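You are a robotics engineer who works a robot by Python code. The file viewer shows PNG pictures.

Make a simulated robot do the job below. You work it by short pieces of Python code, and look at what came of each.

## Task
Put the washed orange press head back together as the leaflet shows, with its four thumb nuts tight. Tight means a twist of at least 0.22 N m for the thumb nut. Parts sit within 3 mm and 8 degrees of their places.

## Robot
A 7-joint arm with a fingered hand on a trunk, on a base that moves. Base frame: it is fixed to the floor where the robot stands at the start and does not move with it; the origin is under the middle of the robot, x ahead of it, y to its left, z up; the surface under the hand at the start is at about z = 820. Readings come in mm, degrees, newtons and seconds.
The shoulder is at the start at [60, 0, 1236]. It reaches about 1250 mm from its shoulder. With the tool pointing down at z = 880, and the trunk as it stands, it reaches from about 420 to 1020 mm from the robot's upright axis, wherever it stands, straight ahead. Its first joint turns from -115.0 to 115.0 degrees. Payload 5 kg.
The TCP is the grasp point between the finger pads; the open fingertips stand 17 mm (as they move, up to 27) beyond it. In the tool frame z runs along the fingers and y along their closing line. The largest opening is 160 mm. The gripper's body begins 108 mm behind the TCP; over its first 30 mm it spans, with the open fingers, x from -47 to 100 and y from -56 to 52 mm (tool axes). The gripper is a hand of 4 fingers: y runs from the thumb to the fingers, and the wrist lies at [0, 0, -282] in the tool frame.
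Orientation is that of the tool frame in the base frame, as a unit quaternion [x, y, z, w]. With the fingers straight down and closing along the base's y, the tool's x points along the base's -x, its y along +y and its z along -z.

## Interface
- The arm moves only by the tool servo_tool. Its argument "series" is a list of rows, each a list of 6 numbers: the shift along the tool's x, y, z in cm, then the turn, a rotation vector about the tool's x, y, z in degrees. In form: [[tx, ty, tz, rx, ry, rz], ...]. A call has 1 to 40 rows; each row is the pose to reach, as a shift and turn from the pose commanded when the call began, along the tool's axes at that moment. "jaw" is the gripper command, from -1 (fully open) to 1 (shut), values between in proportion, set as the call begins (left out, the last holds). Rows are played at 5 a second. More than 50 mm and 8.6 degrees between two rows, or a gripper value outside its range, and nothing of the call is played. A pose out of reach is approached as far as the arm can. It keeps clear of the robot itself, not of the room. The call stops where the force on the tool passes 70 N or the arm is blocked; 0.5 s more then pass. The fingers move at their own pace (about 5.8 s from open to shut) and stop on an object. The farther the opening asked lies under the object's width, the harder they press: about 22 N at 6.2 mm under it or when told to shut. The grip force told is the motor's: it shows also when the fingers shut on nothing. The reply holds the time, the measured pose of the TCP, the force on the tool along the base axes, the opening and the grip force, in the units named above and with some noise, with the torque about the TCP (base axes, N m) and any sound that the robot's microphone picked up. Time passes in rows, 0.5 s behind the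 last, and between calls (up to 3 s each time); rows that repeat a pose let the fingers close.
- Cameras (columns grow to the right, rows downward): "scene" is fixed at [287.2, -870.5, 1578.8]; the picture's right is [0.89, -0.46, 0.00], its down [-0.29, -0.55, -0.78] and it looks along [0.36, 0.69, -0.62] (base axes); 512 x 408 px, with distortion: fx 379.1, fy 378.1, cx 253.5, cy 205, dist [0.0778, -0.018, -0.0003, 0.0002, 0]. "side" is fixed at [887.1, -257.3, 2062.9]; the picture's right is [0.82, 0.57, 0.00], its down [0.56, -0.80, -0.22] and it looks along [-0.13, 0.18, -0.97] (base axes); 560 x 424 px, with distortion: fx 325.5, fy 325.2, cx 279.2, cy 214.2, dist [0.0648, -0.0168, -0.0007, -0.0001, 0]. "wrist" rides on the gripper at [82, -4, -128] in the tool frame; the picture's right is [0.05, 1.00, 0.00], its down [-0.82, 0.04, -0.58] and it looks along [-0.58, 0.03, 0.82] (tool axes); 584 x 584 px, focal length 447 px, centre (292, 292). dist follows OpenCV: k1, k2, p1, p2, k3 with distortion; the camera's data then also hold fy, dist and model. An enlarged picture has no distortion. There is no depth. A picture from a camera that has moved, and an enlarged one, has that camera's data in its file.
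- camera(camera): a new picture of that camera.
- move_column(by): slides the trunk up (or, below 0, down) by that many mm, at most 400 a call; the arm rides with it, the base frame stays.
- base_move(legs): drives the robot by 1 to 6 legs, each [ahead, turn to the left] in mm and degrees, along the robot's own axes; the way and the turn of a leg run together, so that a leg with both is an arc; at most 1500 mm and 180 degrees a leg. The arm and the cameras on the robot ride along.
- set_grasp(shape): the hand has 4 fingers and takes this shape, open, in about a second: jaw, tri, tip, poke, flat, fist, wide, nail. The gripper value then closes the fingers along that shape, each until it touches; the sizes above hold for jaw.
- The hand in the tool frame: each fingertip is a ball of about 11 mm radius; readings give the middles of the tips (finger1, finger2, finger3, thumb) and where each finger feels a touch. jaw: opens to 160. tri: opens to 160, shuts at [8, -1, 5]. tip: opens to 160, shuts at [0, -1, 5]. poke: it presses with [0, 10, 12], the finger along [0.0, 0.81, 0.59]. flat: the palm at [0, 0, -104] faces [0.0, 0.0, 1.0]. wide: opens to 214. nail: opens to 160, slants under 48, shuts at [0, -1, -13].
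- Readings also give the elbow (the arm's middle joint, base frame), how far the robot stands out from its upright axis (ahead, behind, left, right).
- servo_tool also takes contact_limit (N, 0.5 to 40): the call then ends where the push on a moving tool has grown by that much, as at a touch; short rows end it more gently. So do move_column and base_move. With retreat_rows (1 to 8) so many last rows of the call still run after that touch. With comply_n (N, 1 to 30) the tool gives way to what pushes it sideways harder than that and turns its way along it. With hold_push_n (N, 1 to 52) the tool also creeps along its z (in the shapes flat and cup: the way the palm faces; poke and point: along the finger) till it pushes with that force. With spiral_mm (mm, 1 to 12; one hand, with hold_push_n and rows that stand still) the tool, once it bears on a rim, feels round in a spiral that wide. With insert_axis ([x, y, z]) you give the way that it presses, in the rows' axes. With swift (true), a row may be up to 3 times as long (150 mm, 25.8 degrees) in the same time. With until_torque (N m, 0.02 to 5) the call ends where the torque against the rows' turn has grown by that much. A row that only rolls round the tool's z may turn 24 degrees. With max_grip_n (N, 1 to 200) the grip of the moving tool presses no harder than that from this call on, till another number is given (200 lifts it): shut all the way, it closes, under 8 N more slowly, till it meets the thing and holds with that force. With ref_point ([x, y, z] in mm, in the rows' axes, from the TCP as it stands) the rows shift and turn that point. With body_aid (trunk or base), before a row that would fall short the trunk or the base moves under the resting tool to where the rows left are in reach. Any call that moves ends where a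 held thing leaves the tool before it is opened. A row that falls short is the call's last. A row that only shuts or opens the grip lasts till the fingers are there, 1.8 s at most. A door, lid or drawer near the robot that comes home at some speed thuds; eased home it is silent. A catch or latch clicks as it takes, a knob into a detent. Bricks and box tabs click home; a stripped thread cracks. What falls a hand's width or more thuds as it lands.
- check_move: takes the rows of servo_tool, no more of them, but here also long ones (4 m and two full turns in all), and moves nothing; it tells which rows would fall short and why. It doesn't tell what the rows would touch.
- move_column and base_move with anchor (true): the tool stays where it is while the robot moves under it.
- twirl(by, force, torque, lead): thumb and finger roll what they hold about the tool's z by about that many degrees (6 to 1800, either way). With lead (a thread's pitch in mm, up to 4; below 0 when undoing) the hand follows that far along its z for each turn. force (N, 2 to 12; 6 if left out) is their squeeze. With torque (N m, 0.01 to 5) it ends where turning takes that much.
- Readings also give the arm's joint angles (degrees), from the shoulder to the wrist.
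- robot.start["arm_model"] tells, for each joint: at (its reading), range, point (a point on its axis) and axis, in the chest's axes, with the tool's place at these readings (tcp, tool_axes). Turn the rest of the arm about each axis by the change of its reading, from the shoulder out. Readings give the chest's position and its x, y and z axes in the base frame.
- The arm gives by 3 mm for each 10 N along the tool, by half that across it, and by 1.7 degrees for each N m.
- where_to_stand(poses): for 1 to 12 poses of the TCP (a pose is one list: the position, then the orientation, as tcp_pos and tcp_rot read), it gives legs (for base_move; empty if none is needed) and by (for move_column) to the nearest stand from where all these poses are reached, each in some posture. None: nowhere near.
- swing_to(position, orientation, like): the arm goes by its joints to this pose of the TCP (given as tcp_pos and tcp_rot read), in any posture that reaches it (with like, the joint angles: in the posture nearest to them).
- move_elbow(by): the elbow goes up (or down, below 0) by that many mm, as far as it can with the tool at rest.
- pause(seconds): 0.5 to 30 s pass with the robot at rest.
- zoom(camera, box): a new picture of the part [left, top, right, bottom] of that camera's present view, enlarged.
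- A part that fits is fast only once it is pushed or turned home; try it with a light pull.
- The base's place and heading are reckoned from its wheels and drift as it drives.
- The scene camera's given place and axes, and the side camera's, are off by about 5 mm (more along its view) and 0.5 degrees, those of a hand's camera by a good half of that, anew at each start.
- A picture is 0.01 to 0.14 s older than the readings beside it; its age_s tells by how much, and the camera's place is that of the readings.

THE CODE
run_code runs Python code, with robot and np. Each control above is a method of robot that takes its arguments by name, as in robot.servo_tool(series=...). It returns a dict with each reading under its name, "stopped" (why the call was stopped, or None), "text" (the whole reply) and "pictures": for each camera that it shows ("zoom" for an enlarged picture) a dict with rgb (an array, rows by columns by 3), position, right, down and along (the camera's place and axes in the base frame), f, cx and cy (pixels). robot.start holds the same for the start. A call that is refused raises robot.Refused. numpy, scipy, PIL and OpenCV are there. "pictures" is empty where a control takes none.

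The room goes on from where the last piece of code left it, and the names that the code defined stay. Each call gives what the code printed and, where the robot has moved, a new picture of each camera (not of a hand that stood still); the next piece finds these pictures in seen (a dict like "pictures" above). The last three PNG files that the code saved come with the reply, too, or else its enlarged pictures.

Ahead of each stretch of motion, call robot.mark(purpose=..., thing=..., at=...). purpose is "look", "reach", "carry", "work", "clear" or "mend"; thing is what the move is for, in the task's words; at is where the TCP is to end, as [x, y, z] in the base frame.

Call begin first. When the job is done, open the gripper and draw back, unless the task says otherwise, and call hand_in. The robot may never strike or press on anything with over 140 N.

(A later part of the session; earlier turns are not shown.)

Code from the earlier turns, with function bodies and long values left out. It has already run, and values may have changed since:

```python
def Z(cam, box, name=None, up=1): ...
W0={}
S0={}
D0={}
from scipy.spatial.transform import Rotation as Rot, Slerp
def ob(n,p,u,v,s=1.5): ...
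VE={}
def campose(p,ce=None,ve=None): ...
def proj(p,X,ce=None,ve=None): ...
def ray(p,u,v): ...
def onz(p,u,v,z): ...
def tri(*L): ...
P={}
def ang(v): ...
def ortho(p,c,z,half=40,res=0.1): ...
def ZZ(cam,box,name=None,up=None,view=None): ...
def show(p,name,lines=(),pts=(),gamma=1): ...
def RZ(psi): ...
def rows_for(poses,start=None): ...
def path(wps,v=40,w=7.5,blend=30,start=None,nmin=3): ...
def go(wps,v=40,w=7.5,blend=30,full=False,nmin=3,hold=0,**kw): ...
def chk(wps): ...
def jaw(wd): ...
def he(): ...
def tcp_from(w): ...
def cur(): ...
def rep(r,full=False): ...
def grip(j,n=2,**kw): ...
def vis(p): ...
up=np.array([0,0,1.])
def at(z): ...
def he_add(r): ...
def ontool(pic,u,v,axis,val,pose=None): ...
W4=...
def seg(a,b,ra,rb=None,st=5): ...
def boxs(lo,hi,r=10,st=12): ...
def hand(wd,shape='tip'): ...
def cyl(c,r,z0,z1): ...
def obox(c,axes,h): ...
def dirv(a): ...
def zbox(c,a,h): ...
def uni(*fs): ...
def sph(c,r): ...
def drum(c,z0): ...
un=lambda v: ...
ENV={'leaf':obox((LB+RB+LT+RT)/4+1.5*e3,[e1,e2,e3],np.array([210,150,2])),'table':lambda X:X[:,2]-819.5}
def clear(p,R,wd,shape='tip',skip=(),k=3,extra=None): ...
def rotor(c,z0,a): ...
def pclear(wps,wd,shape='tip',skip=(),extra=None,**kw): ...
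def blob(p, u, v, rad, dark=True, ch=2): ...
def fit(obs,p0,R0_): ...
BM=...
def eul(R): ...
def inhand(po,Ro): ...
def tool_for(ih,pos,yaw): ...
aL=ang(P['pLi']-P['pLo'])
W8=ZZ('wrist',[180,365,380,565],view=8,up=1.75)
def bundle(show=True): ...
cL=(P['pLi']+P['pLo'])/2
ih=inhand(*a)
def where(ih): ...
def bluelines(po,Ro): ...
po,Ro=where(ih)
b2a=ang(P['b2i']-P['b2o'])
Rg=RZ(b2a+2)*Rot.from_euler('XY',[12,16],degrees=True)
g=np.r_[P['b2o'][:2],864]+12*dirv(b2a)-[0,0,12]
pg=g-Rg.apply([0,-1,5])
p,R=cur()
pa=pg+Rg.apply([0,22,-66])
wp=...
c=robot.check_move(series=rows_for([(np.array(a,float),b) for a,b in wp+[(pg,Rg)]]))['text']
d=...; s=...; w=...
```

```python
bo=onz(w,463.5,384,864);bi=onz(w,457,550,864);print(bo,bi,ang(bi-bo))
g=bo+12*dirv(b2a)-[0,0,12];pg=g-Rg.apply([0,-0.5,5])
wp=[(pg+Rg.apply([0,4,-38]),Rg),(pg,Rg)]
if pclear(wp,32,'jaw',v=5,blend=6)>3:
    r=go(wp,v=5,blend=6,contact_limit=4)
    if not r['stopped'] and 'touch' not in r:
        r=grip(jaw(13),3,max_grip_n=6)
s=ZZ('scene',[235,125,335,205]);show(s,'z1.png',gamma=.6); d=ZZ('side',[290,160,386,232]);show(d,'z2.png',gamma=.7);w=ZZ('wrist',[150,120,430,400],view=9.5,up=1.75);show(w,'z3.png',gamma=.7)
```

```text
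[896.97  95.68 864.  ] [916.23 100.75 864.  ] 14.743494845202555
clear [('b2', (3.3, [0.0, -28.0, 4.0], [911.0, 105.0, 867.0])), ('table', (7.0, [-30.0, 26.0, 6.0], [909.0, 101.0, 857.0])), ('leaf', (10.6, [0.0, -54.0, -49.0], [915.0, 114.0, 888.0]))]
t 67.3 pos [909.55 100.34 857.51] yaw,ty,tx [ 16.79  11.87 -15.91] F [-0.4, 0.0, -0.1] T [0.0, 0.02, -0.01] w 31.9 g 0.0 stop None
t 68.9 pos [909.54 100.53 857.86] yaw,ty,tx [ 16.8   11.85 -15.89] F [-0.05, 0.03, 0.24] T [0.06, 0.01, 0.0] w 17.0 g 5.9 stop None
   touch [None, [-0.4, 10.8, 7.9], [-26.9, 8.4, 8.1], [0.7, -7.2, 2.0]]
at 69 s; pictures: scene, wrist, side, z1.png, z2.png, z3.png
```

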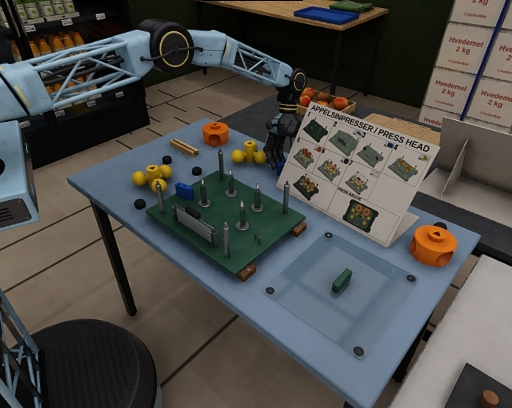

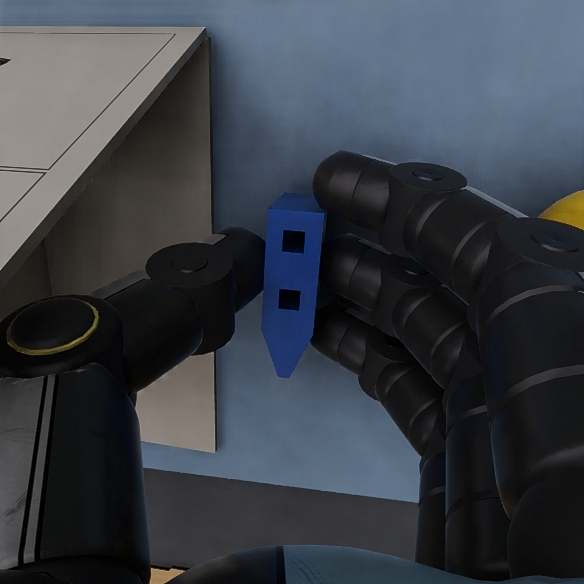

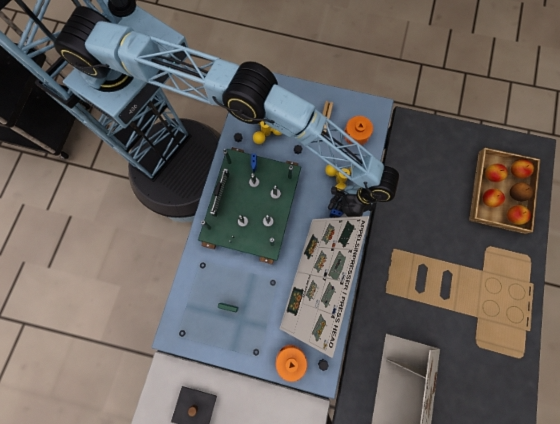

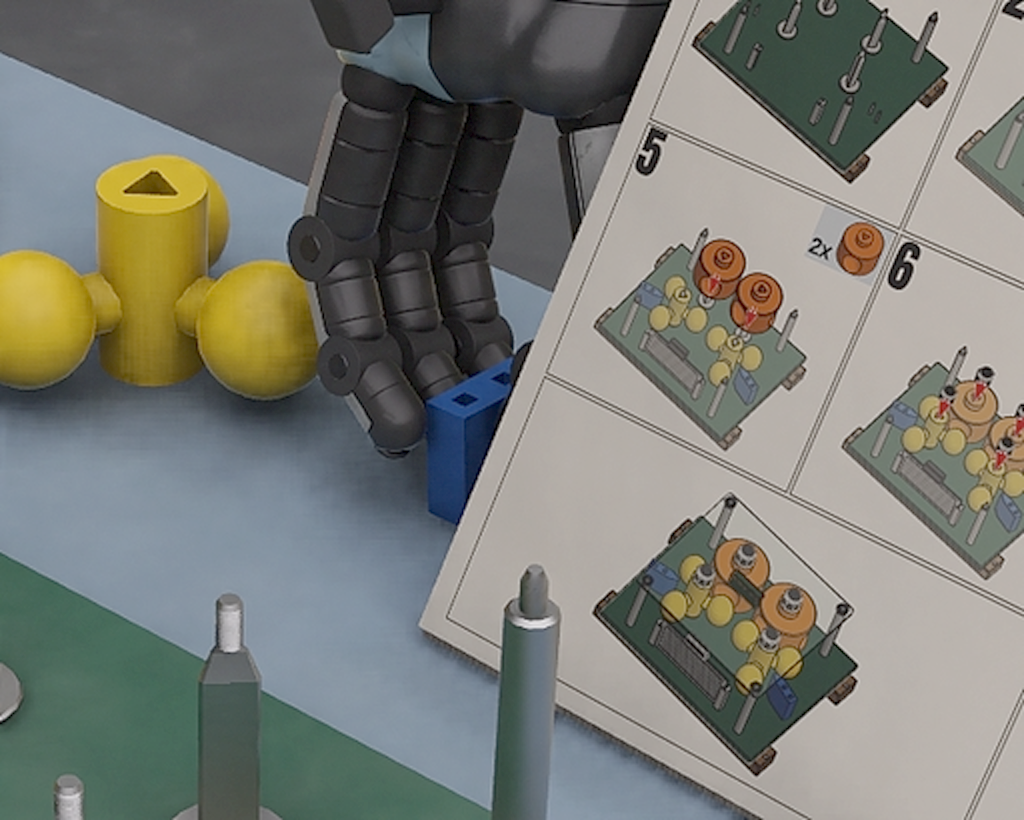

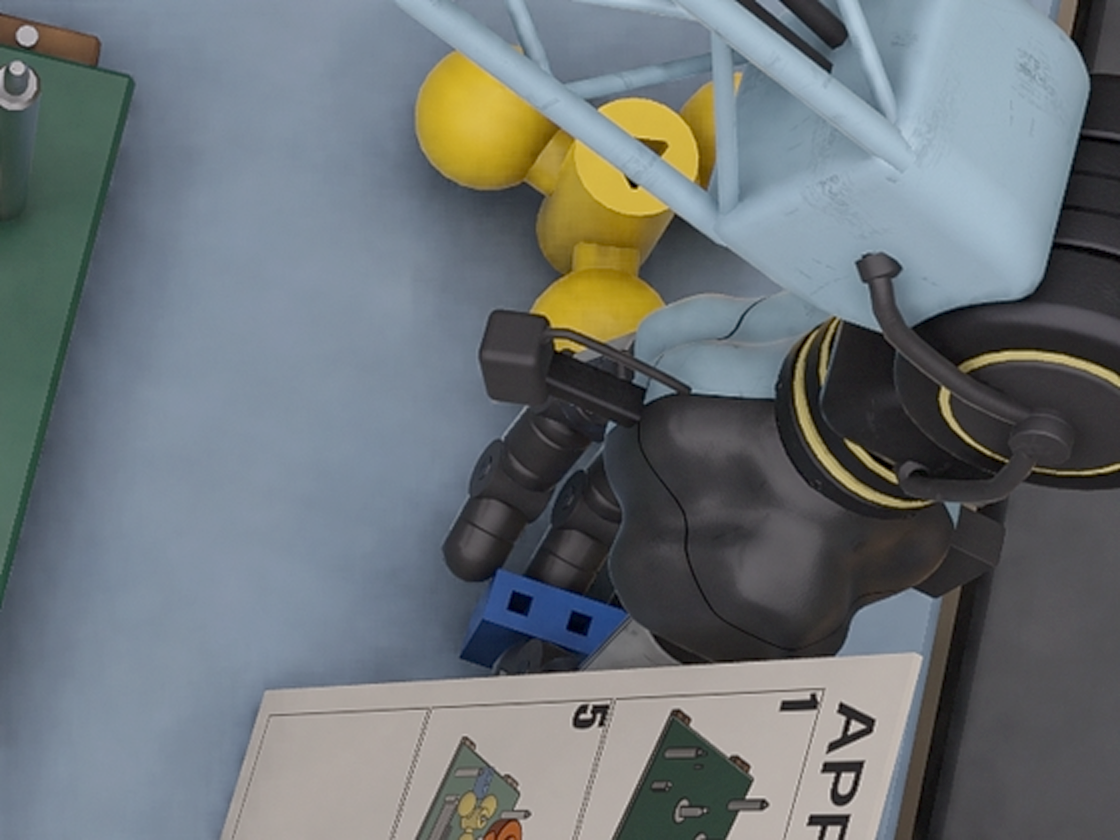

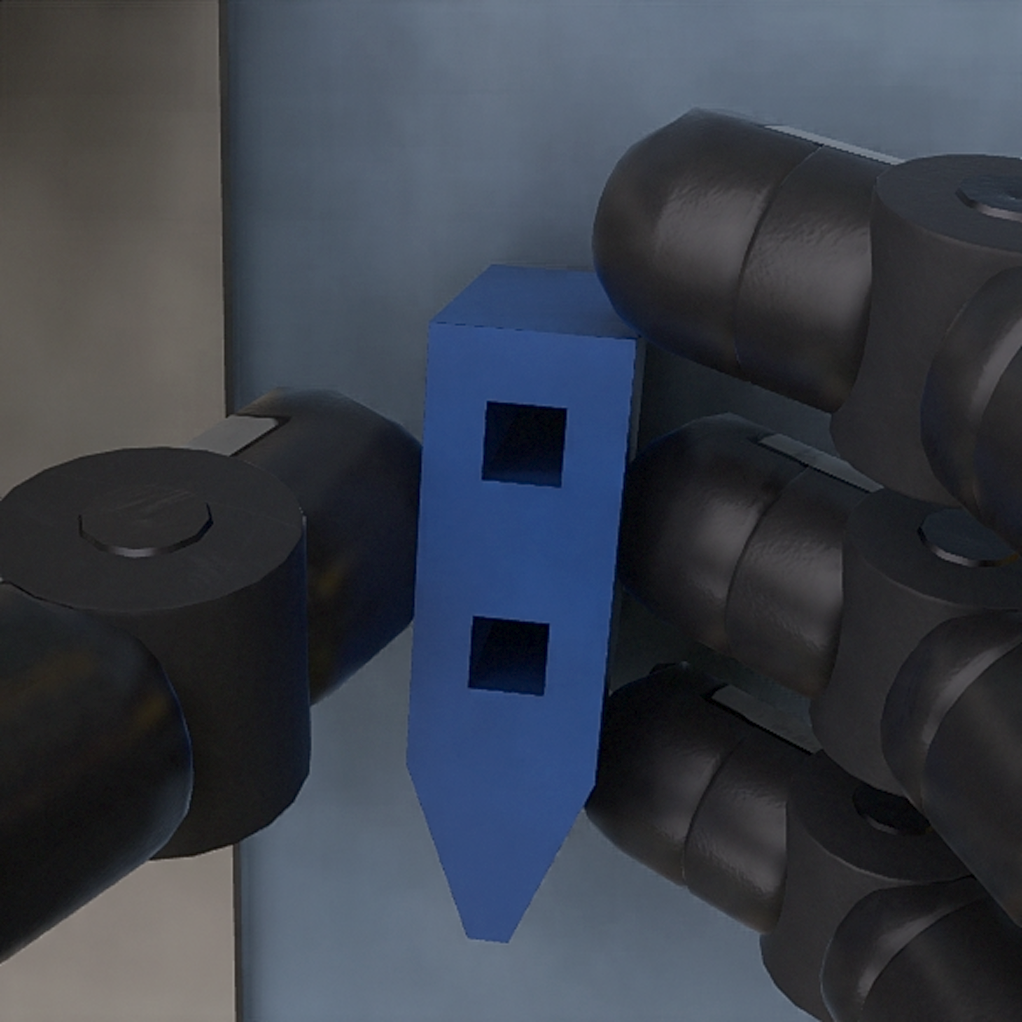

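```python
x0=((bo+bi)/2-[0,0,44],Rot.from_euler('z',b2a,degrees=True))
po,Ro=fit([(BM[k],w,uv) for k,uv in dict(bR=(492,264),tR=(429,322),tL=(635,339),kR=(407,769),kL=(596,782),pR=(467,939),pL=(509,942)).items()],*x0);print(po,eul(Ro))
ih=inhand(po,Ro);aR=ang(P['pRi']-P['pRo']);cR=(P['pRi']+P['pRo'])/2
pl,RL=tool_for(ih,cR+[0,0,14],aR);print(pl,clear(pl-[0,0,40],RL,30,'jaw'))
p,R=cur();ex=boxs([-20,-9,0],[40,9,44],6);ex[:,:3]=ih[1].apply(ex[:,:3])+ih[0]
rz=lambda a:Rot.from_euler('z',a,degrees=True)
wp=[(p+R.apply([0,14,-40]),R),(p+R.apply([8,26,-85]),R),(p+[-70,40,170],R),([740,20,1060],rz(25)*R),(pl+[15,25,125],RL),(pl+[0,0,65],RL),(pl,RL)]
c=robot.check_move(series=rows_for([(np.array(a,float),b) for a,b in wp+[(pl-[0,0,42],RL)]]))['text'];print(c)
if pclear(wp,16,'jaw',extra=ex,v=26,blend=20,skip=('table','b2'))>6 and c.startswith('every'):
    robot.mark(purpose='carry',thing='second blue stripper',at=(pl-[0,0,40]).tolist())
    r=go(wp,v=26,blend=20,hold=1)
    s=ZZ('scene',[215,190,295,254]);show(s,'z1.png',gamma=.7); d=ZZ('side',[185,200,281,272]);show(d,'z2.png',gamma=.7);w=ZZ('wrist',[130,110,450,430],view=10,up=1.75);show(w,'z3.png',gamma=.7);vis(w)
```

```text
fit rms 1.59 max 4.5
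[908.5   97.26 821.21] [15.66 -1.42 -4.38]
[ 642.26 -206.49  933.53] [(10.5, 'plate', [-30.0, 25.0, 6.0]), (15.4, 'postFR', [30.0, 55.0, -50.0]), (21.5, 'sieve', [-30.0, 55.0, -50.0])]
every row is in reach
fingertips at the last pose, as now bent (base frame): [[632.0, -240.0, 895.0], [626.0, -212.0, 885.0], [624.0, -183.0, 877.0], [663.0, -207.0, 893.0]]
clear [('leaf', (12.9, [13.0, -47.0, -110.0], [910.0, 103.0, 862.0])), ('postFR', (18.3, [30.0, 53.0, -49.0], [642.0, -206.0, 934.0])), ('rot2', (22.4, [0.0, 43.0, -26.0], [910.0, 103.0, 862.0]))]
t 75.6 pos [ 641.87 -208.47  935.79] yaw,ty,tx [ 94.61  -8.77 -15.77] F [-0.3, 0.6, 0.0] T [0.02, 0.01, 0.04] w 16.2 g 6.1 stop None
   touch [[22.5, 10.0, 2.3], [0.0, 9.9, 6.9], [-27.5, 9.3, 8.5], [-0.3, -8.1, 2.6]]
{'pRi': [550.1, 481.7], 'pRo': [561.0, 344.3]}
at 76 s; pictures: scene, wrist, side, z1.png, z2.png, z3.png
```

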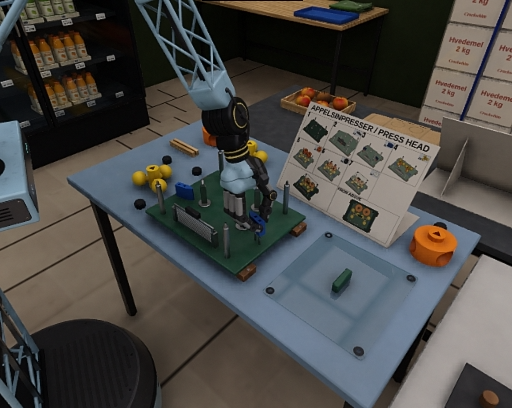

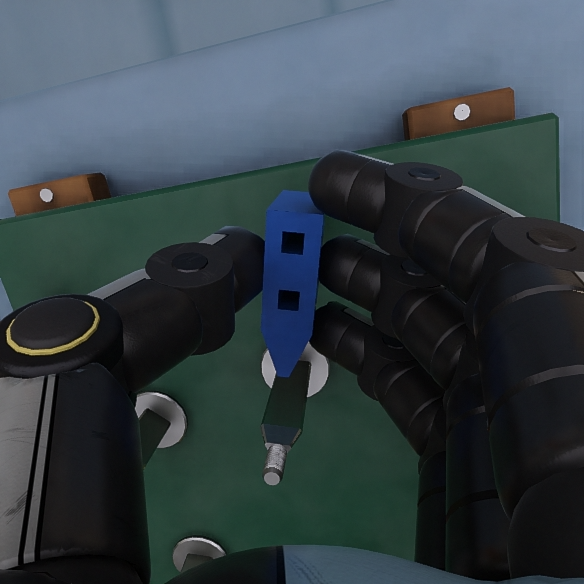

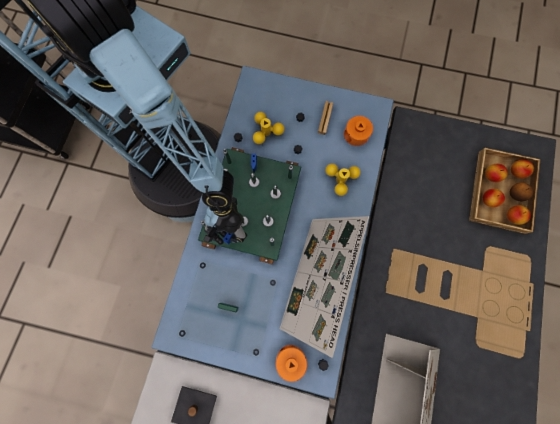

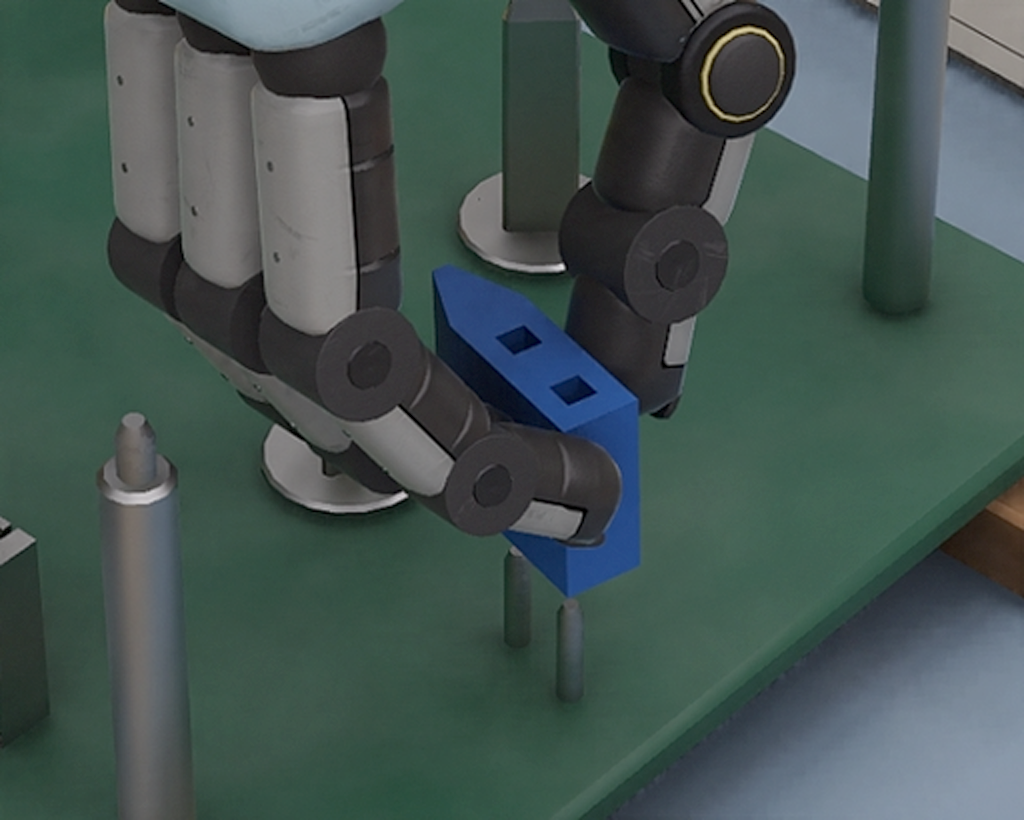

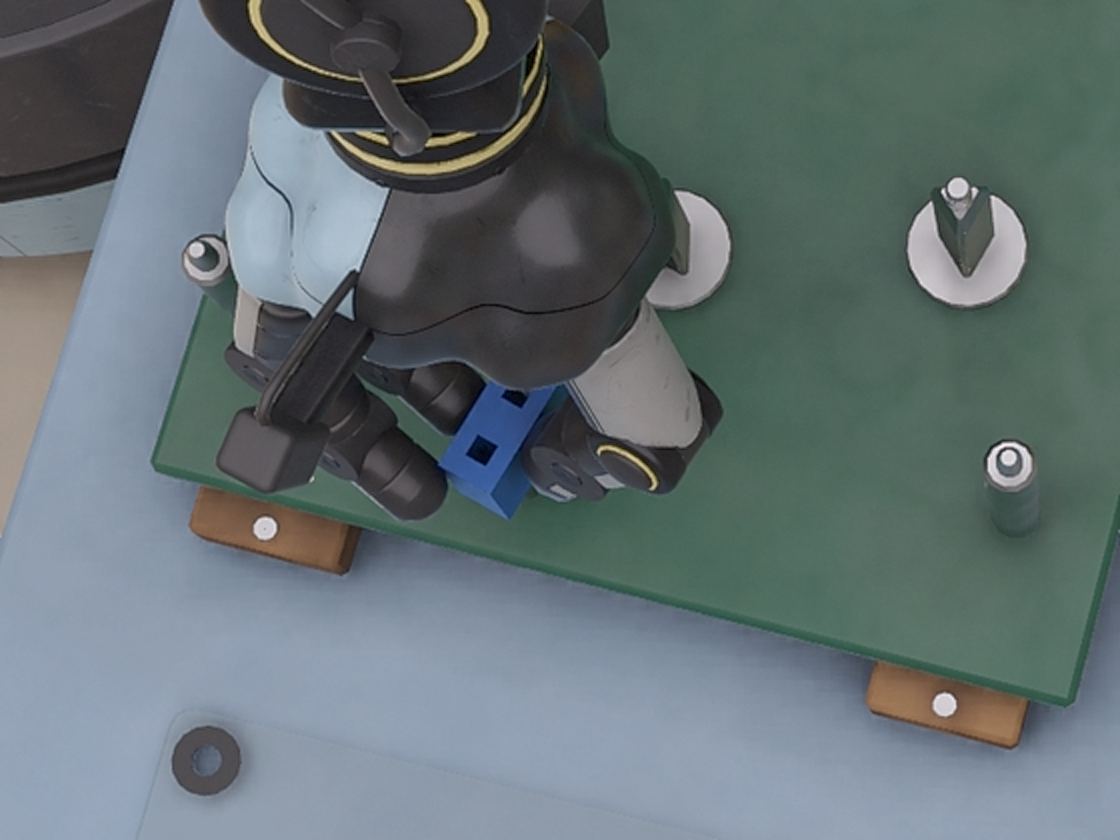

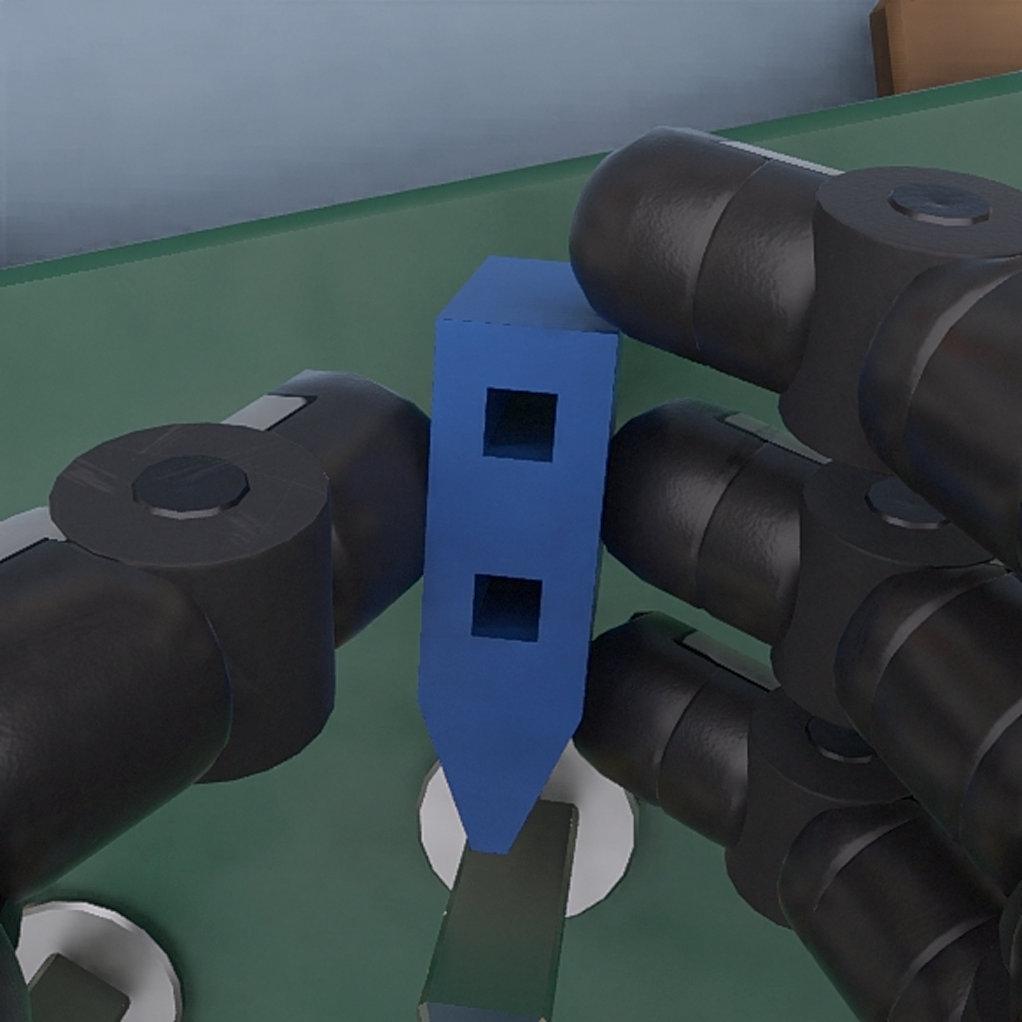

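```python
def zat(cam,X,half,view=None,up=None):
    f=robot.camera(camera=cam)['pictures'][cam];f.update(cam=cam,up=1,view=view);u,v=proj(f,X)
    if 'dist' in f:
        x,y=(u-f['cx'])/f['f'],(v-f['cy'])/f['f'];q=x*x+y*y;k=1+f['dist'][0]*q+f['dist'][1]*q*q;u,v=f['cx']+x*k*f['f'],f['cy']+y*k*f['f']
    H,Wd=f['rgb'].shape[:2];hv=half*H/Wd;u=np.clip(u,half,Wd-half);v=np.clip(v,hv,H-hv)
    return ZZ(cam,[u-half,v-hv,u+half,v+hv],view=view,up=up or (1.75 if cam=='wrist' else 2))
for n,rad in (('scFR',45),('scBR',42),('sFR',45)):
    z=zat('wrist',P[n],130,10);pr=proj(z,P[n]);q=blob(z,*pr,rad,dark=False);print(n,pr,np.array(q));ob(n,z,*q,2)
show(z,'z1.png',pts=[onz(z,*q,P['sFR'][2])])
for t in [('t4',w,520,426,2),('t4',d,481,450),('t4',s,573,390),('t5',w,490,256,2),('t5',d,508,518),('t5',s,640,564)]: ob(*t)
bundle(['pRi','sFR']);print(VE[10])
cR=(P['pRi']+P['pRo'])/2
ow=[(BM[k],w,uv) for k,uv in dict(bR=(490,256),tR=(437,318),tL=(618,334),kR=(418,701),kL=(582,714),pR=(471,850),pL=(508,854)).items()]
of=[(BM[k],d,uv) for k,uv in dict(tL=(440,464),tR=(489,493),ho=(481,450),bR=(508,518)).items()]+[(BM[k],s,uv) for k,uv in dict(tR=(638,400),hi=(519,339),ho=(573,390),bR=(640,564),bL=(569,597),pR=(448,265),pL=(432,271)).items()]
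x0=where(ih);print(x0[0]-cR,eul(x0[1]))
for o in (ow,of,ow+of):
    a=fit(o,*x0);print(a[0]-cR,eul(a[1]),aR)
```

```text
scFR [554.62 436.72] [542.97 440.47]
scBR [186.04 511.23] [181.81 511.6 ]
sFR [509.18 611.33] [498.65 608.06]
{'scene': array([-2.83, -0.72, -4.12,  0.37,  0.01,  0.02]), 'side': array([-2.19,  1.88,  3.25,  0.08,  0.28,  0.21]), 'wrist': array([-0.16, -0.19, -3.35, -0.04,  0.18,  0.12])}
cost 27.288021754691606
pRi [ 641.76 -198.24  882.83] [0.46 0.48 1.67]
sFR [ 634.72 -129.86  947.74] [0.39 0.4  1.64]
[ 0.26  0.07 -0.28 -0.01  0.02 -0.01]
[-0.77 -2.61 16.24] [95.69  0.01 -0.56]
fit rms 1.05 max 3.4
[-0.71 -3.46 16.16] [95.49 -0.67 -2.07] 95.63956559152683
fit rms 0.96 max 2.2
[-0.71 -3.67 16.75] [95.44 -0.61 -2.51] 95.63956559152683
fit rms 1.16 max 4.4
[-0.73 -3.71 16.7 ] [95.5  -0.67 -2.28] 95.63956559152683
at 76 s; pictures: z1.png
```

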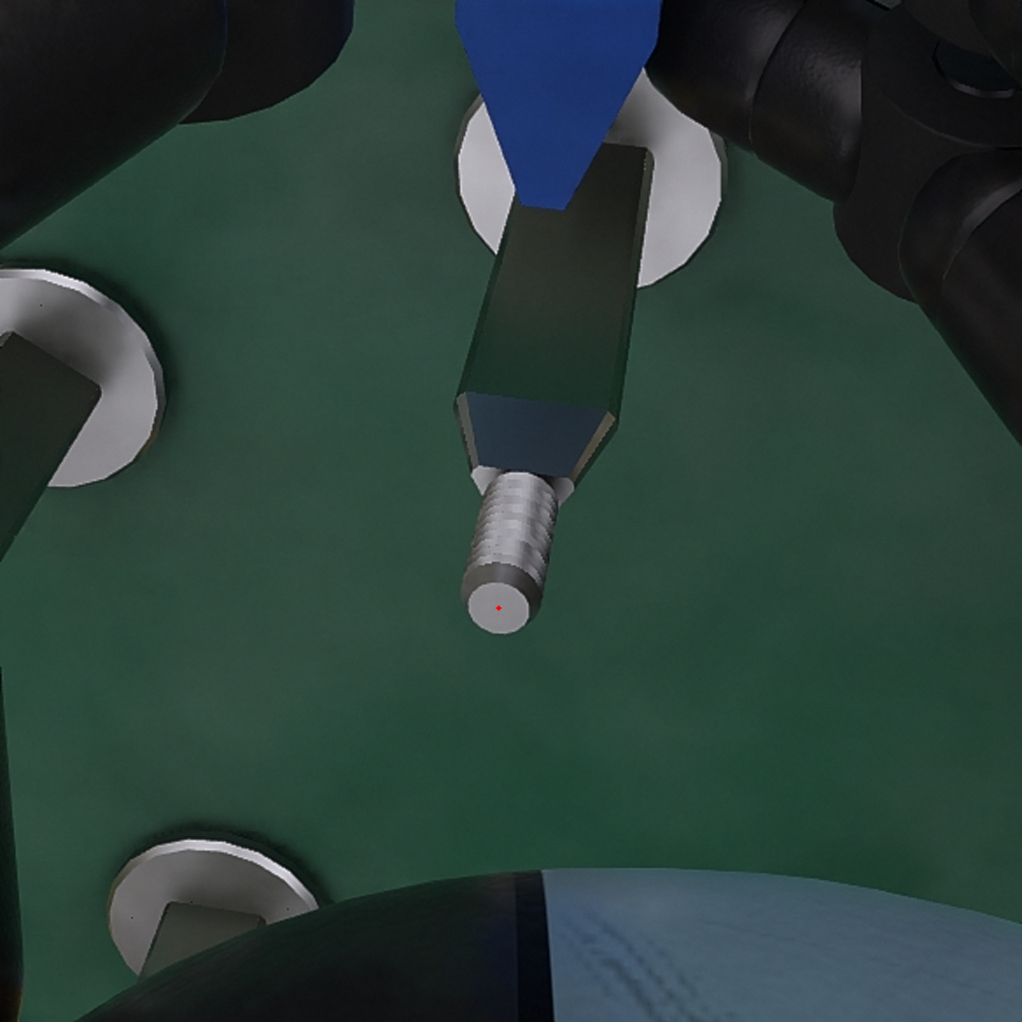

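```python
ih=inhand(*a)
r=go([tool_for(ih,cR+[0,0,4],aR)],v=5,w=1)
e=where(ih)[0]-cR;print(e,eul(where(ih)[1]))
s=ZZ('scene',[215,190,295,254]); d=ZZ('side',[185,200,281,272])
po,Ro=where(ih);X=po+Ro.apply(BM['ho']);e2=tri((d,*blob(d,*proj(d,X),20)),(s,*blob(s,*proj(s,X),28)));print(e2-P['pRo'],X-P['pRo'])
if np.hypot(*e[:2])<1.3:
    p,R=cur();r=go([(p-[e[0]*.7,e[1]*.7,3],R),(p-[e[0]*.7,e[1]*.7,e[2]+28],R)],v=4,blend=1,contact_limit=4);print(where(ih)[0]-cR)
    s=ZZ('scene',[215,190,295,254]); d=ZZ('side',[185,200,281,272])
show(s,'z1.png',bluelines(*where(ih)),gamma=.7);show(d,'z2.png',bluelines(*where(ih)),gamma=.7)
```

```text
t 77.0 pos [ 643.82 -206.04  923.37] yaw,ty,tx [ 94.89  -8.31 -13.39] F [0.4, 0.5, -0.9] T [0.02, 0.0, 0.01] w 16.2 g 5.7 stop None
   touch [[21.7, 10.2, 3.1], [0.6, 10.0, 7.4], [-27.2, 8.7, 8.1], [-0.7, -8.0, 2.4]]
[0.9  0.21 4.18] [95.67 -0.16  0.07]
[ 1.34 -0.25 48.01] [ 0.78  0.19 48.19]
t 79.7 pos [ 642.69 -207.88  892.43] yaw,ty,tx [ 94.9   -8.3  -13.28] F [-1.6, -0.3, 3.4] T [-0.01, 0.02, 0.03] w 16.5 g 5.7 stop None
   touch [[22.4, 10.5, 3.3], [-0.7, 10.2, 6.8], [-27.5, 9.3, 8.0], [-0.4, -7.4, 1.8]]
[ -0.24  -1.57 -26.77]
at 80 s; pictures: scene, wrist, side, z1.png, z2.png
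```

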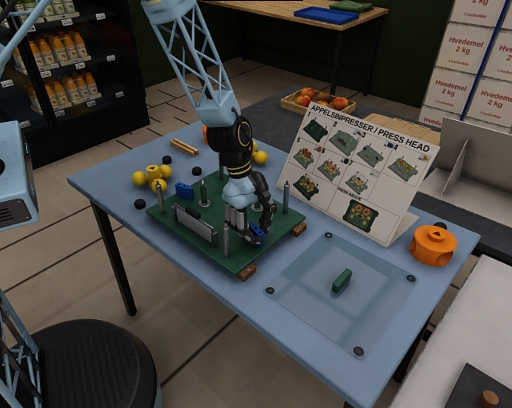

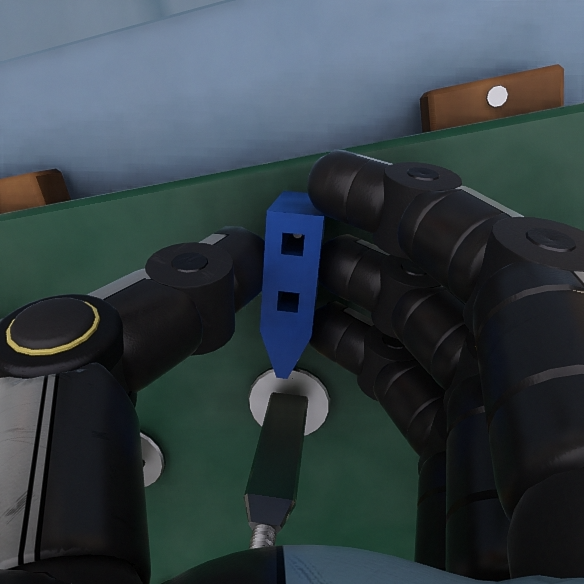

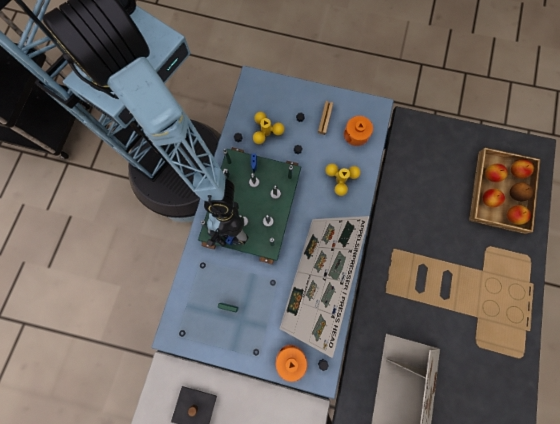

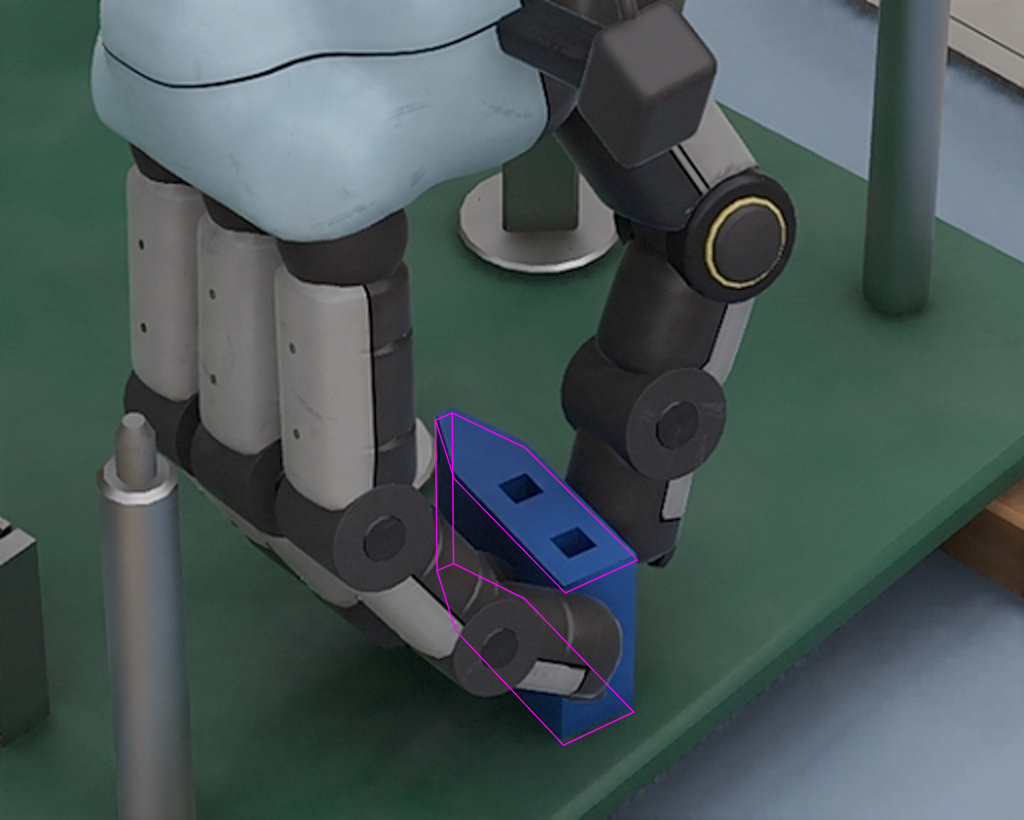

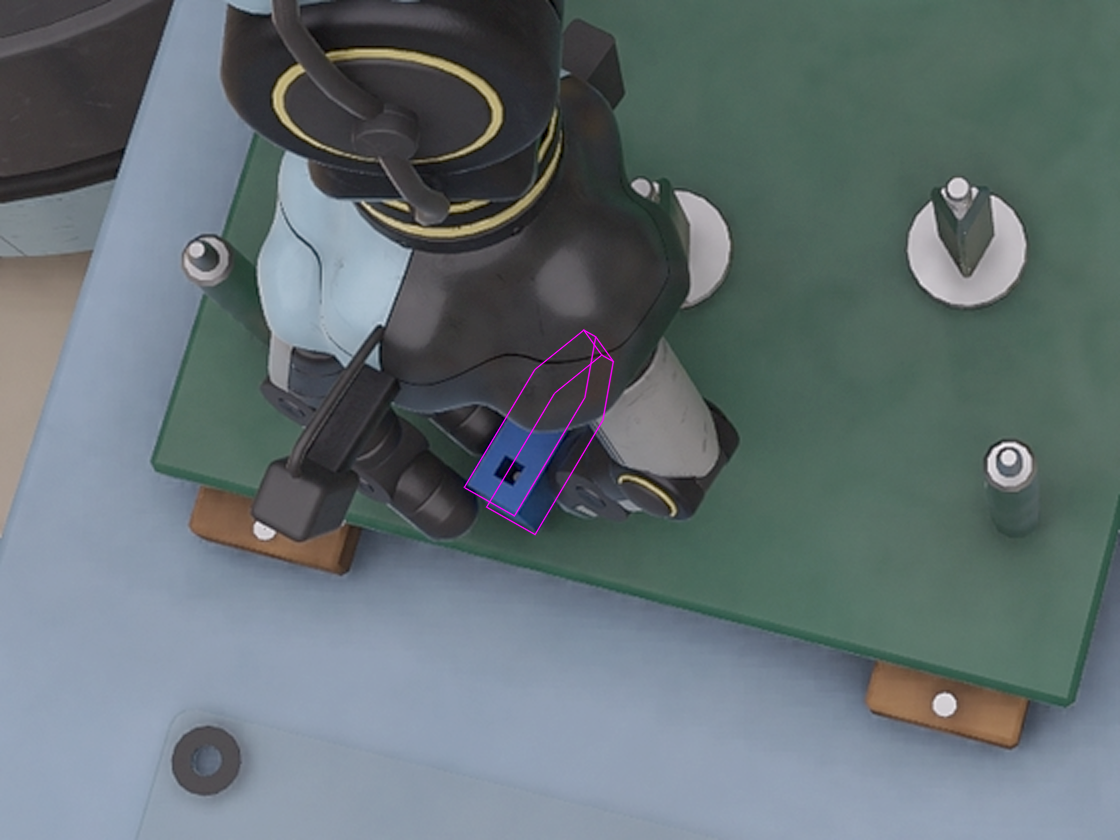

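```python
zs=P['sFL'][2];zt=P['rot1'][2];print(zs,zt,{k:P[k] for k in ('rot1','rot2','drum1','drum2')})
def edge_dir(p,a,b,z,c):
    A=onz(p,*a,z);B=onz(p,*b,z);n=un(np.cross(B-A,up));m=(A+B)/2-c;m[2]=0
    if n@m>0:n=-n
    return round(ang(n)%120,1),round(abs(n@m),1),round(np.linalg.norm(B-A),1)
print('sFL',edge_dir(W8,(447,30),(628,31),zs-27,P['sFL']),'sFR',edge_dir(z,(466,393),(612,411),zs-27,P['sFR']),edge_dir(W4['a'],(400,285),(513,205),zs-87.5,P['sFR']),'sBR',edge_dir(W8,(836,629),(947,630),zs-27,P['sBR']),edge_dir(W4['c'],(752,841),(835,824),zs-87.5,P['sBR']))
print('rot1',[edge_dir(W0['rot1'],a,b,zt,P['rot1']) for a,b in (((505,70),(524,221)),((513,230),(389,151)),((386,134),(490,60)))])
print('rot2',[edge_dir(W0['rot'],a,b,zt,P['rot2']) for a,b in (((442,650),(502,724)),((498,731),(384,724)),((379,716),(430,649)))])
print('drum1',[edge_dir(W0['drum'],a,b,zt,P['drum1']) for a,b in (((425,619),(543,621)),((548,629),(481,705)),((468,705),(419,627)))])
print('drum2',[edge_dir(D0['drum2'],a,b,zt,P['drum2']) for a,b in (((536,432),(582,479)),((580,487),(519,507)),((514,501),(529,434)))])
del ENV['b2'];ENV['bR']=zbox(np.r_[P['pRi'][:2],878],aR,[30,9,22])
ENV['rot1']=rotor(P['rot1'],zt-72,31.1);ENV['rot2']=rotor(P['rot2'],zt-72,57.5)
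Rg=RZ(87.5);pg=P['rot2']-[0,0,9]-Rg.apply([0,0,5]);print(clear(pg,Rg,54,'jaw'))
p,R=cur()
wp=[(p+[0,0,115],R),([680,-120,1040],RZ(92)),(pg+[-30,-50,150],Rg),(pg+[0,0,55],Rg)]
c=robot.check_move(series=rows_for([(np.array(a,float),b) for a,b in wp+[(pg,Rg),(pg+[0,0,180],Rg),(P['sFL']+[0,0,110],RZ(97)),(P['sFL']-[0,0,25],RZ(97))]]))['text'];print(c);pclear(wp,54,'jaw',v=32,skip=('bR',));print(r['text'])
```

```text
947.8094321876349 892.7819668084803 {'rot1': array([482.55, 234.94, 892.78]), 'rot2': array([846.99, 235.92, 892.66]), 'drum1': array([793.66, 436.2 , 892.74]), 'drum2': array([1060.14, -430.79,  892.7 ])}
sFL (np.float64(66.2), np.float64(2.7), np.float64(17.0)) sFR (np.float64(95.7), np.float64(4.5), np.float64(16.2)) (np.float64(95.0), np.float64(5.3), np.float64(15.5)) sBR (np.float64(5.0), np.float64(0.4), np.float64(16.2)) (np.float64(66.5), np.float64(5.0), np.float64(15.5))
rot1 [(np.float64(30.7), np.float64(6.7), np.float64(18.1)), (np.float64(31.1), np.float64(6.4), np.float64(18.2)), (np.float64(31.4), np.float64(6.3), np.float64(18.3))]
rot2 [(np.float64(57.6), np.float64(6.1), np.float64(18.2)), (np.float64(57.9), np.float64(6.7), np.float64(18.7)), (np.float64(57.6), np.float64(6.4), np.float64(18.2))]
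drum1 [(np.float64(1.5), np.float64(6.2), np.float64(18.6)), (np.float64(1.7), np.float64(6.5), np.float64(18.3)), (np.float64(1.3), np.float64(6.6), np.float64(18.4))]
drum2 [(np.float64(21.0), np.float64(6.5), np.float64(17.9)), (np.float64(21.6), np.float64(6.6), np.float64(18.0)), (np.float64(20.9), np.float64(6.1), np.float64(18.1))]
[(0.9, 'rot2', [0.0, 37.0, 6.0]), (52.2, 'table', [30.0, 37.0, 6.0]), (102.3, 'leaf', [94.0, -16.0, -116.0])]
every row is in reach
fingertips at the last pose, as now bent (base frame): [[569.0, -10.0, 916.0], [561.0, 20.0, 915.0], [558.0, 49.0, 915.0], [598.0, 24.0, 918.0]]
clear [('postFR', (14.0, [30.0, 58.0, -51.0], [643.0, -208.0, 899.0])), ('plate', (15.3, [-30.0, 37.0, 6.0], [643.0, -208.0, 899.0])), ('sieve', (21.3, [-30.0, 58.0, -51.0], [643.0, -208.0, 899.0]))]
time: 79.7
tcp_pos: [643.4, -205.9, 891.7]
tcp_rot: [0.736, -0.663, 0.132, 0.037]
ft_force: [-1.6, -0.3, 3.4]
wrist_torque: [-0.01, 0.02, 0.03]
gripper_width: 16.5
grasp_force: 5.7
shape: jaw
fingertips: [[30.6, 14.0, 5.2], [-0.2, 18.8, 6.2], [-30.6, 18.1, 5.6], [0.2, -19.1, 3.3]]
touch: [[22.4, 10.5, 3.3], [-0.7, 10.2, 6.8], [-27.5, 9.3, 8.0], [-0.4, -7.4, 1.8]]
joint angles: [14.4, 41.4, -0.3, 118.6, -51.7, 13.3, -150.7]
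elbow: [410.3, -87.7, 1581.0]
joints allow a turn about the tool's z of: [360.0, -40.0]
trunk travel left (down, up): [-591.0, 399.0]
robot x, y, heading: [2.1, -2.1, -0.1]
stands out: [713.0, 310.0, 350.0, 350.0]
chest position: [-0.2, -0.4, 1236.4]
chest axes: [[1.0, 0.0, 0.0], [0.0, 1.0, -0.0001], [0.0, 0.0001, 1.0]]
at 80 s; pictures: scene, wrist, side
```

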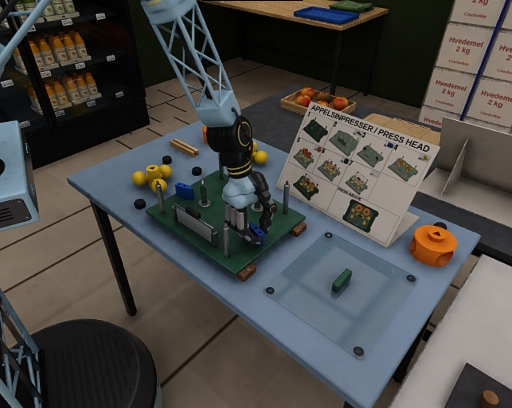

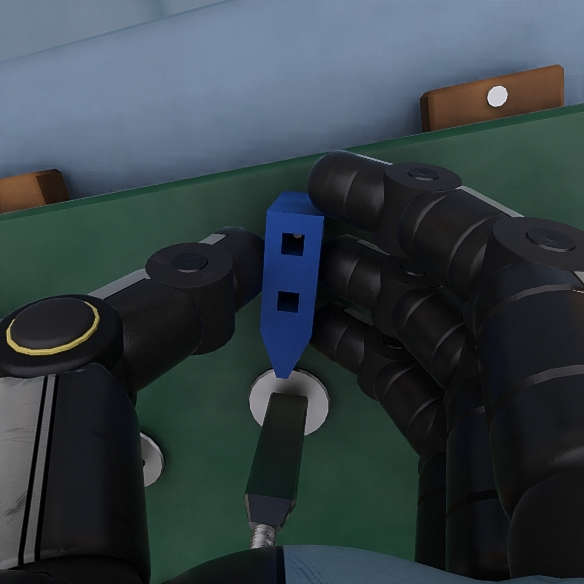

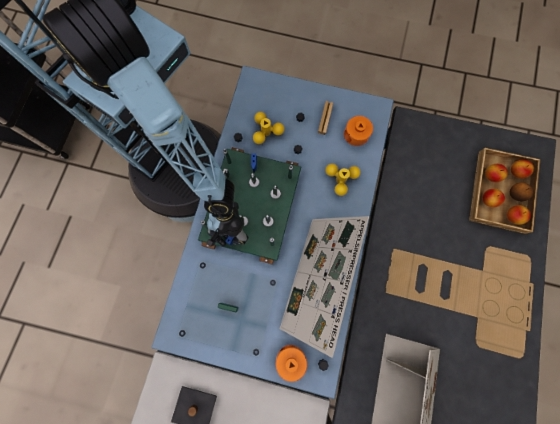

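```python
print('hub',[np.linalg.norm(onz(W0['rot'],*uv,zt)-P['rot2']).round(1) for uv in ((317,683),(563,711),(426,607),(457,787))])
bc=tri((S0['rot2'],274,316),(D0['rot2'],547,173))
def dray(p,uv,X): c,dd=ray(p,*uv);return np.linalg.norm(np.cross(X-c,dd)).round(1)
print('ball',[dray(W0['rot'],uv,bc) for uv in ((321,302),(627,297),(474,151))],bc-P['rot2'])
print('drumhub',[np.linalg.norm(onz(W0['drum'],*uv,zt)-P['drum1']).round(1) for uv in ((354,655),(609,645),(486,551),(475,747))])
for dz in (12,13,14,15,16): print(dz,np.hypot(*(onz(W0['drum'],480,497,zt-dz)-P['drum1'])[:2]).round(1),[np.hypot(*(onz(W0['drum'],*uv,zt-dz)-P['drum1'])[:2]).round(1) for uv in ((163,595),(784,565),(490,341),(455,824))])
def rotor(c,z0,a): return uni(cyl(c,20,z0,z0+72),*[sph(np.array([c[0],c[1],z0+29])+50*dirv(a+120*k),25) for k in range(3)])
def balls(c,z0,a): return uni(*[sph(np.array([c[0],c[1],z0+29])+50*dirv(a+120*k),25) for k in range(3)])
ENV['rot2']=balls(P['rot2'],zt-72,57.6)
for dep in (6,8):
  for dpsi in (0,10,20,30,40,50,60):
    Rg=RZ(87.5-dpsi);pg=P['rot2']-[0,0,dep]-Rg.apply([0,0,5]);print(dep,dpsi,clear(pg,Rg,54,'jaw',k=1),clear(pg,Rg,36,'jaw',k=1),clear(pg,Rg,54,'tip',k=1),clear(pg,Rg,54,'tri',k=1))
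```

```text
hub [np.float64(20.0), np.float64(20.1), np.float64(20.0), np.float64(20.3)]
ball [np.float64(25.0), np.float64(24.5), np.float64(24.9)] [-49.58   2.11 -43.15]
drumhub [np.float64(20.0), np.float64(20.2), np.float64(20.0), np.float64(20.3)]
12 21.3 [np.float64(50.0), np.float64(49.6), np.float64(51.2), np.float64(48.2)]
13 20.5 [np.float64(50.0), np.float64(49.7), np.float64(50.5), np.float64(49.1)]
14 19.7 [np.float64(49.9), np.float64(49.9), np.float64(49.8), np.float64(50.0)]
15 19.0 [np.float64(49.9), np.float64(50.1), np.float64(49.1), np.float64(51.0)]
16 18.2 [np.float64(49.9), np.float64(50.2), np.float64(48.4), np.float64(51.9)]
6 0 [(2.2, 'rot2', [0.0, 37.0, 6.0])] [(6.1, 'rot2', [0.0, 28.0, 6.0])] [(2.2, 'rot2', [0.0, 37.0, 6.0])] [(2.2, 'rot2', [0.0, 37.0, 6.0])]
6 10 [(2.9, 'rot2', [0.0, 37.0, 6.0])] [(6.6, 'rot2', [0.0, 28.0, 6.0])] [(2.9, 'rot2', [0.0, 37.0, 6.0])] [(2.9, 'rot2', [0.0, 37.0, 6.0])]
6 20 [(3.4, 'rot2', [30.0, 37.0, 6.0])] [(6.6, 'rot2', [30.0, 28.0, 6.0])] [(5.0, 'rot2', [0.0, 37.0, 6.0])] [(3.4, 'rot2', [30.0, 37.0, 6.0])]
6 30 [(0.8, 'rot2', [30.0, 37.0, 6.0])] [(3.3, 'rot2', [30.0, 28.0, 6.0])] [(8.2, 'rot2', [0.0, 37.0, 6.0])] [(0.8, 'rot2', [30.0, 37.0, 6.0])]
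6 40 [(-0.0, 'rot2', [30.0, 37.0, 6.0])] [(1.4, 'rot2', [30.0, 28.0, 6.0])] [(5.8, 'rot2', [0.0, -39.0, 4.0])] [(-0.0, 'rot2', [30.0, 37.0, 6.0])]
6 50 [(1.2, 'rot2', [30.0, 37.0, 6.0])] [(1.1, 'rot2', [30.0, 28.0, 6.0])] [(3.7, 'rot2', [0.0, -39.0, 4.0])] [(1.2, 'rot2', [30.0, 37.0, 6.0])]
6 60 [(3.0, 'rot2', [0.0, -39.0, 4.0])] [(2.4, 'rot2', [-30.0, 28.0, 6.0])] [(3.0, 'rot2', [0.0, -39.0, 4.0])] [(3.0, 'rot2', [0.0, -39.0, 4.0])]
8 0 [(0.3, 'rot2', [0.0, 37.0, 6.0])] [(4.4, 'rot2', [0.0, 28.0, 6.0])] [(0.3, 'rot2', [0.0, 37.0, 6.0])] [(0.3, 'rot2', [0.0, 37.0, 6.0])]
8 10 [(1.1, 'rot2', [0.0, 37.0, 6.0])] [(4.9, 'rot2', [0.0, 28.0, 6.0])] [(1.1, 'rot2', [0.0, 37.0, 6.0])] [(1.1, 'rot2', [0.0, 37.0, 6.0])]
8 20 [(1.6, 'rot2', [30.0, 37.0, 6.0])] [(4.9, 'rot2', [30.0, 28.0, 6.0])] [(3.3, 'rot2', [0.0, 37.0, 6.0])] [(1.6, 'rot2', [30.0, 37.0, 6.0])]
8 30 [(-1.2, 'rot2', [30.0, 37.0, 6.0])] [(1.5, 'rot2', [30.0, 28.0, 6.0])] [(6.6, 'rot2', [0.0, 37.0, 6.0])] [(-1.2, 'rot2', [30.0, 37.0, 6.0])]
8 40 [(-2.0, 'rot2', [30.0, 37.0, 6.0])] [(-0.5, 'rot2', [30.0, 28.0, 6.0])] [(4.1, 'rot2', [0.0, -39.0, 4.0])] [(-2.0, 'rot2', [30.0, 37.0, 6.0])]
8 50 [(-0.8, 'rot2', [30.0, 37.0, 6.0])] [(-0.9, 'rot2', [30.0, 28.0, 6.0])] [(1.8, 'rot2', [0.0, -39.0, 4.0])] [(-0.8, 'rot2', [30.0, 37.0, 6.0])]
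8 60 [(1.0, 'rot2', [0.0, -39.0, 4.0])] [(0.5, 'rot2', [-30.0, 28.0, 6.0])] [(1.0, 'rot2', [0.0, -39.0, 4.0])] [(1.0, 'rot2', [0.0, -39.0, 4.0])]
at 80 s; pictures: none, as the robot has not moved
```

```python
Rg=RZ(87.6-15)*Rot.from_euler('X',-2.5,degrees=True);pg=P['rot2']-[0,0,8]-Rg.apply([0,-0.7,5]);print(clear(pg,Rg,53,'jaw',k=1))
p,R=cur()
wp=[(p+[0,0,115],R),([680,-120,1040],RZ(88)),(pg+[-30,-50,150],Rg),(pg+[0,0,45],Rg)]
if pclear(wp,54,'jaw',v=32,skip=('bR',))>10:
    robot.mark(purpose='clear',thing='second blue stripper',at=(p+[0,0,115]).tolist())
    r=grip(jaw(33),2,max_grip_n=20)
    robot.mark(purpose='reach',thing='yellow rotor',at=pg.tolist())
    r=go(wp,v=32,hold=1,jaw=jaw(53))
    w=ZZ('wrist',[150,80,430,360],view=11,up=1.75);show(w,'z3.png',gamma=.8,pts=[P['rot2']]);vis(w)
```

```text
[(3.4, 'rot2', [0.0, 36.0, 6.0])]
clear [('postFR', (14.0, [30.0, 58.0, -51.0], [643.0, -208.0, 899.0])), ('plate', (15.4, [-30.0, 37.0, 6.0], [643.0, -208.0, 899.0])), ('sieve', (21.3, [-30.0, 58.0, -51.0], [643.0, -208.0, 899.0]))]
t 81.3 pos [ 642.89 -206.95  891.58] yaw,ty,tx [ 94.97  -8.33 -13.32] F [-0.24, 0.11, 0.78] T [0.0, -0.03, 0.01] w 32.4 g 0.0 stop None
t 86.5 pos [846.87 237.67 932.13] yaw,ty,tx [72.81  2.85  0.65] F [-0.3, 0.7, -0.5] T [-0.01, 0.0, 0.01] w 53.1 g 0.1 stop None
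{'rot2': [493.9, 499.6]}
at 87 s; pictures: scene, wrist, side, z3.png
```

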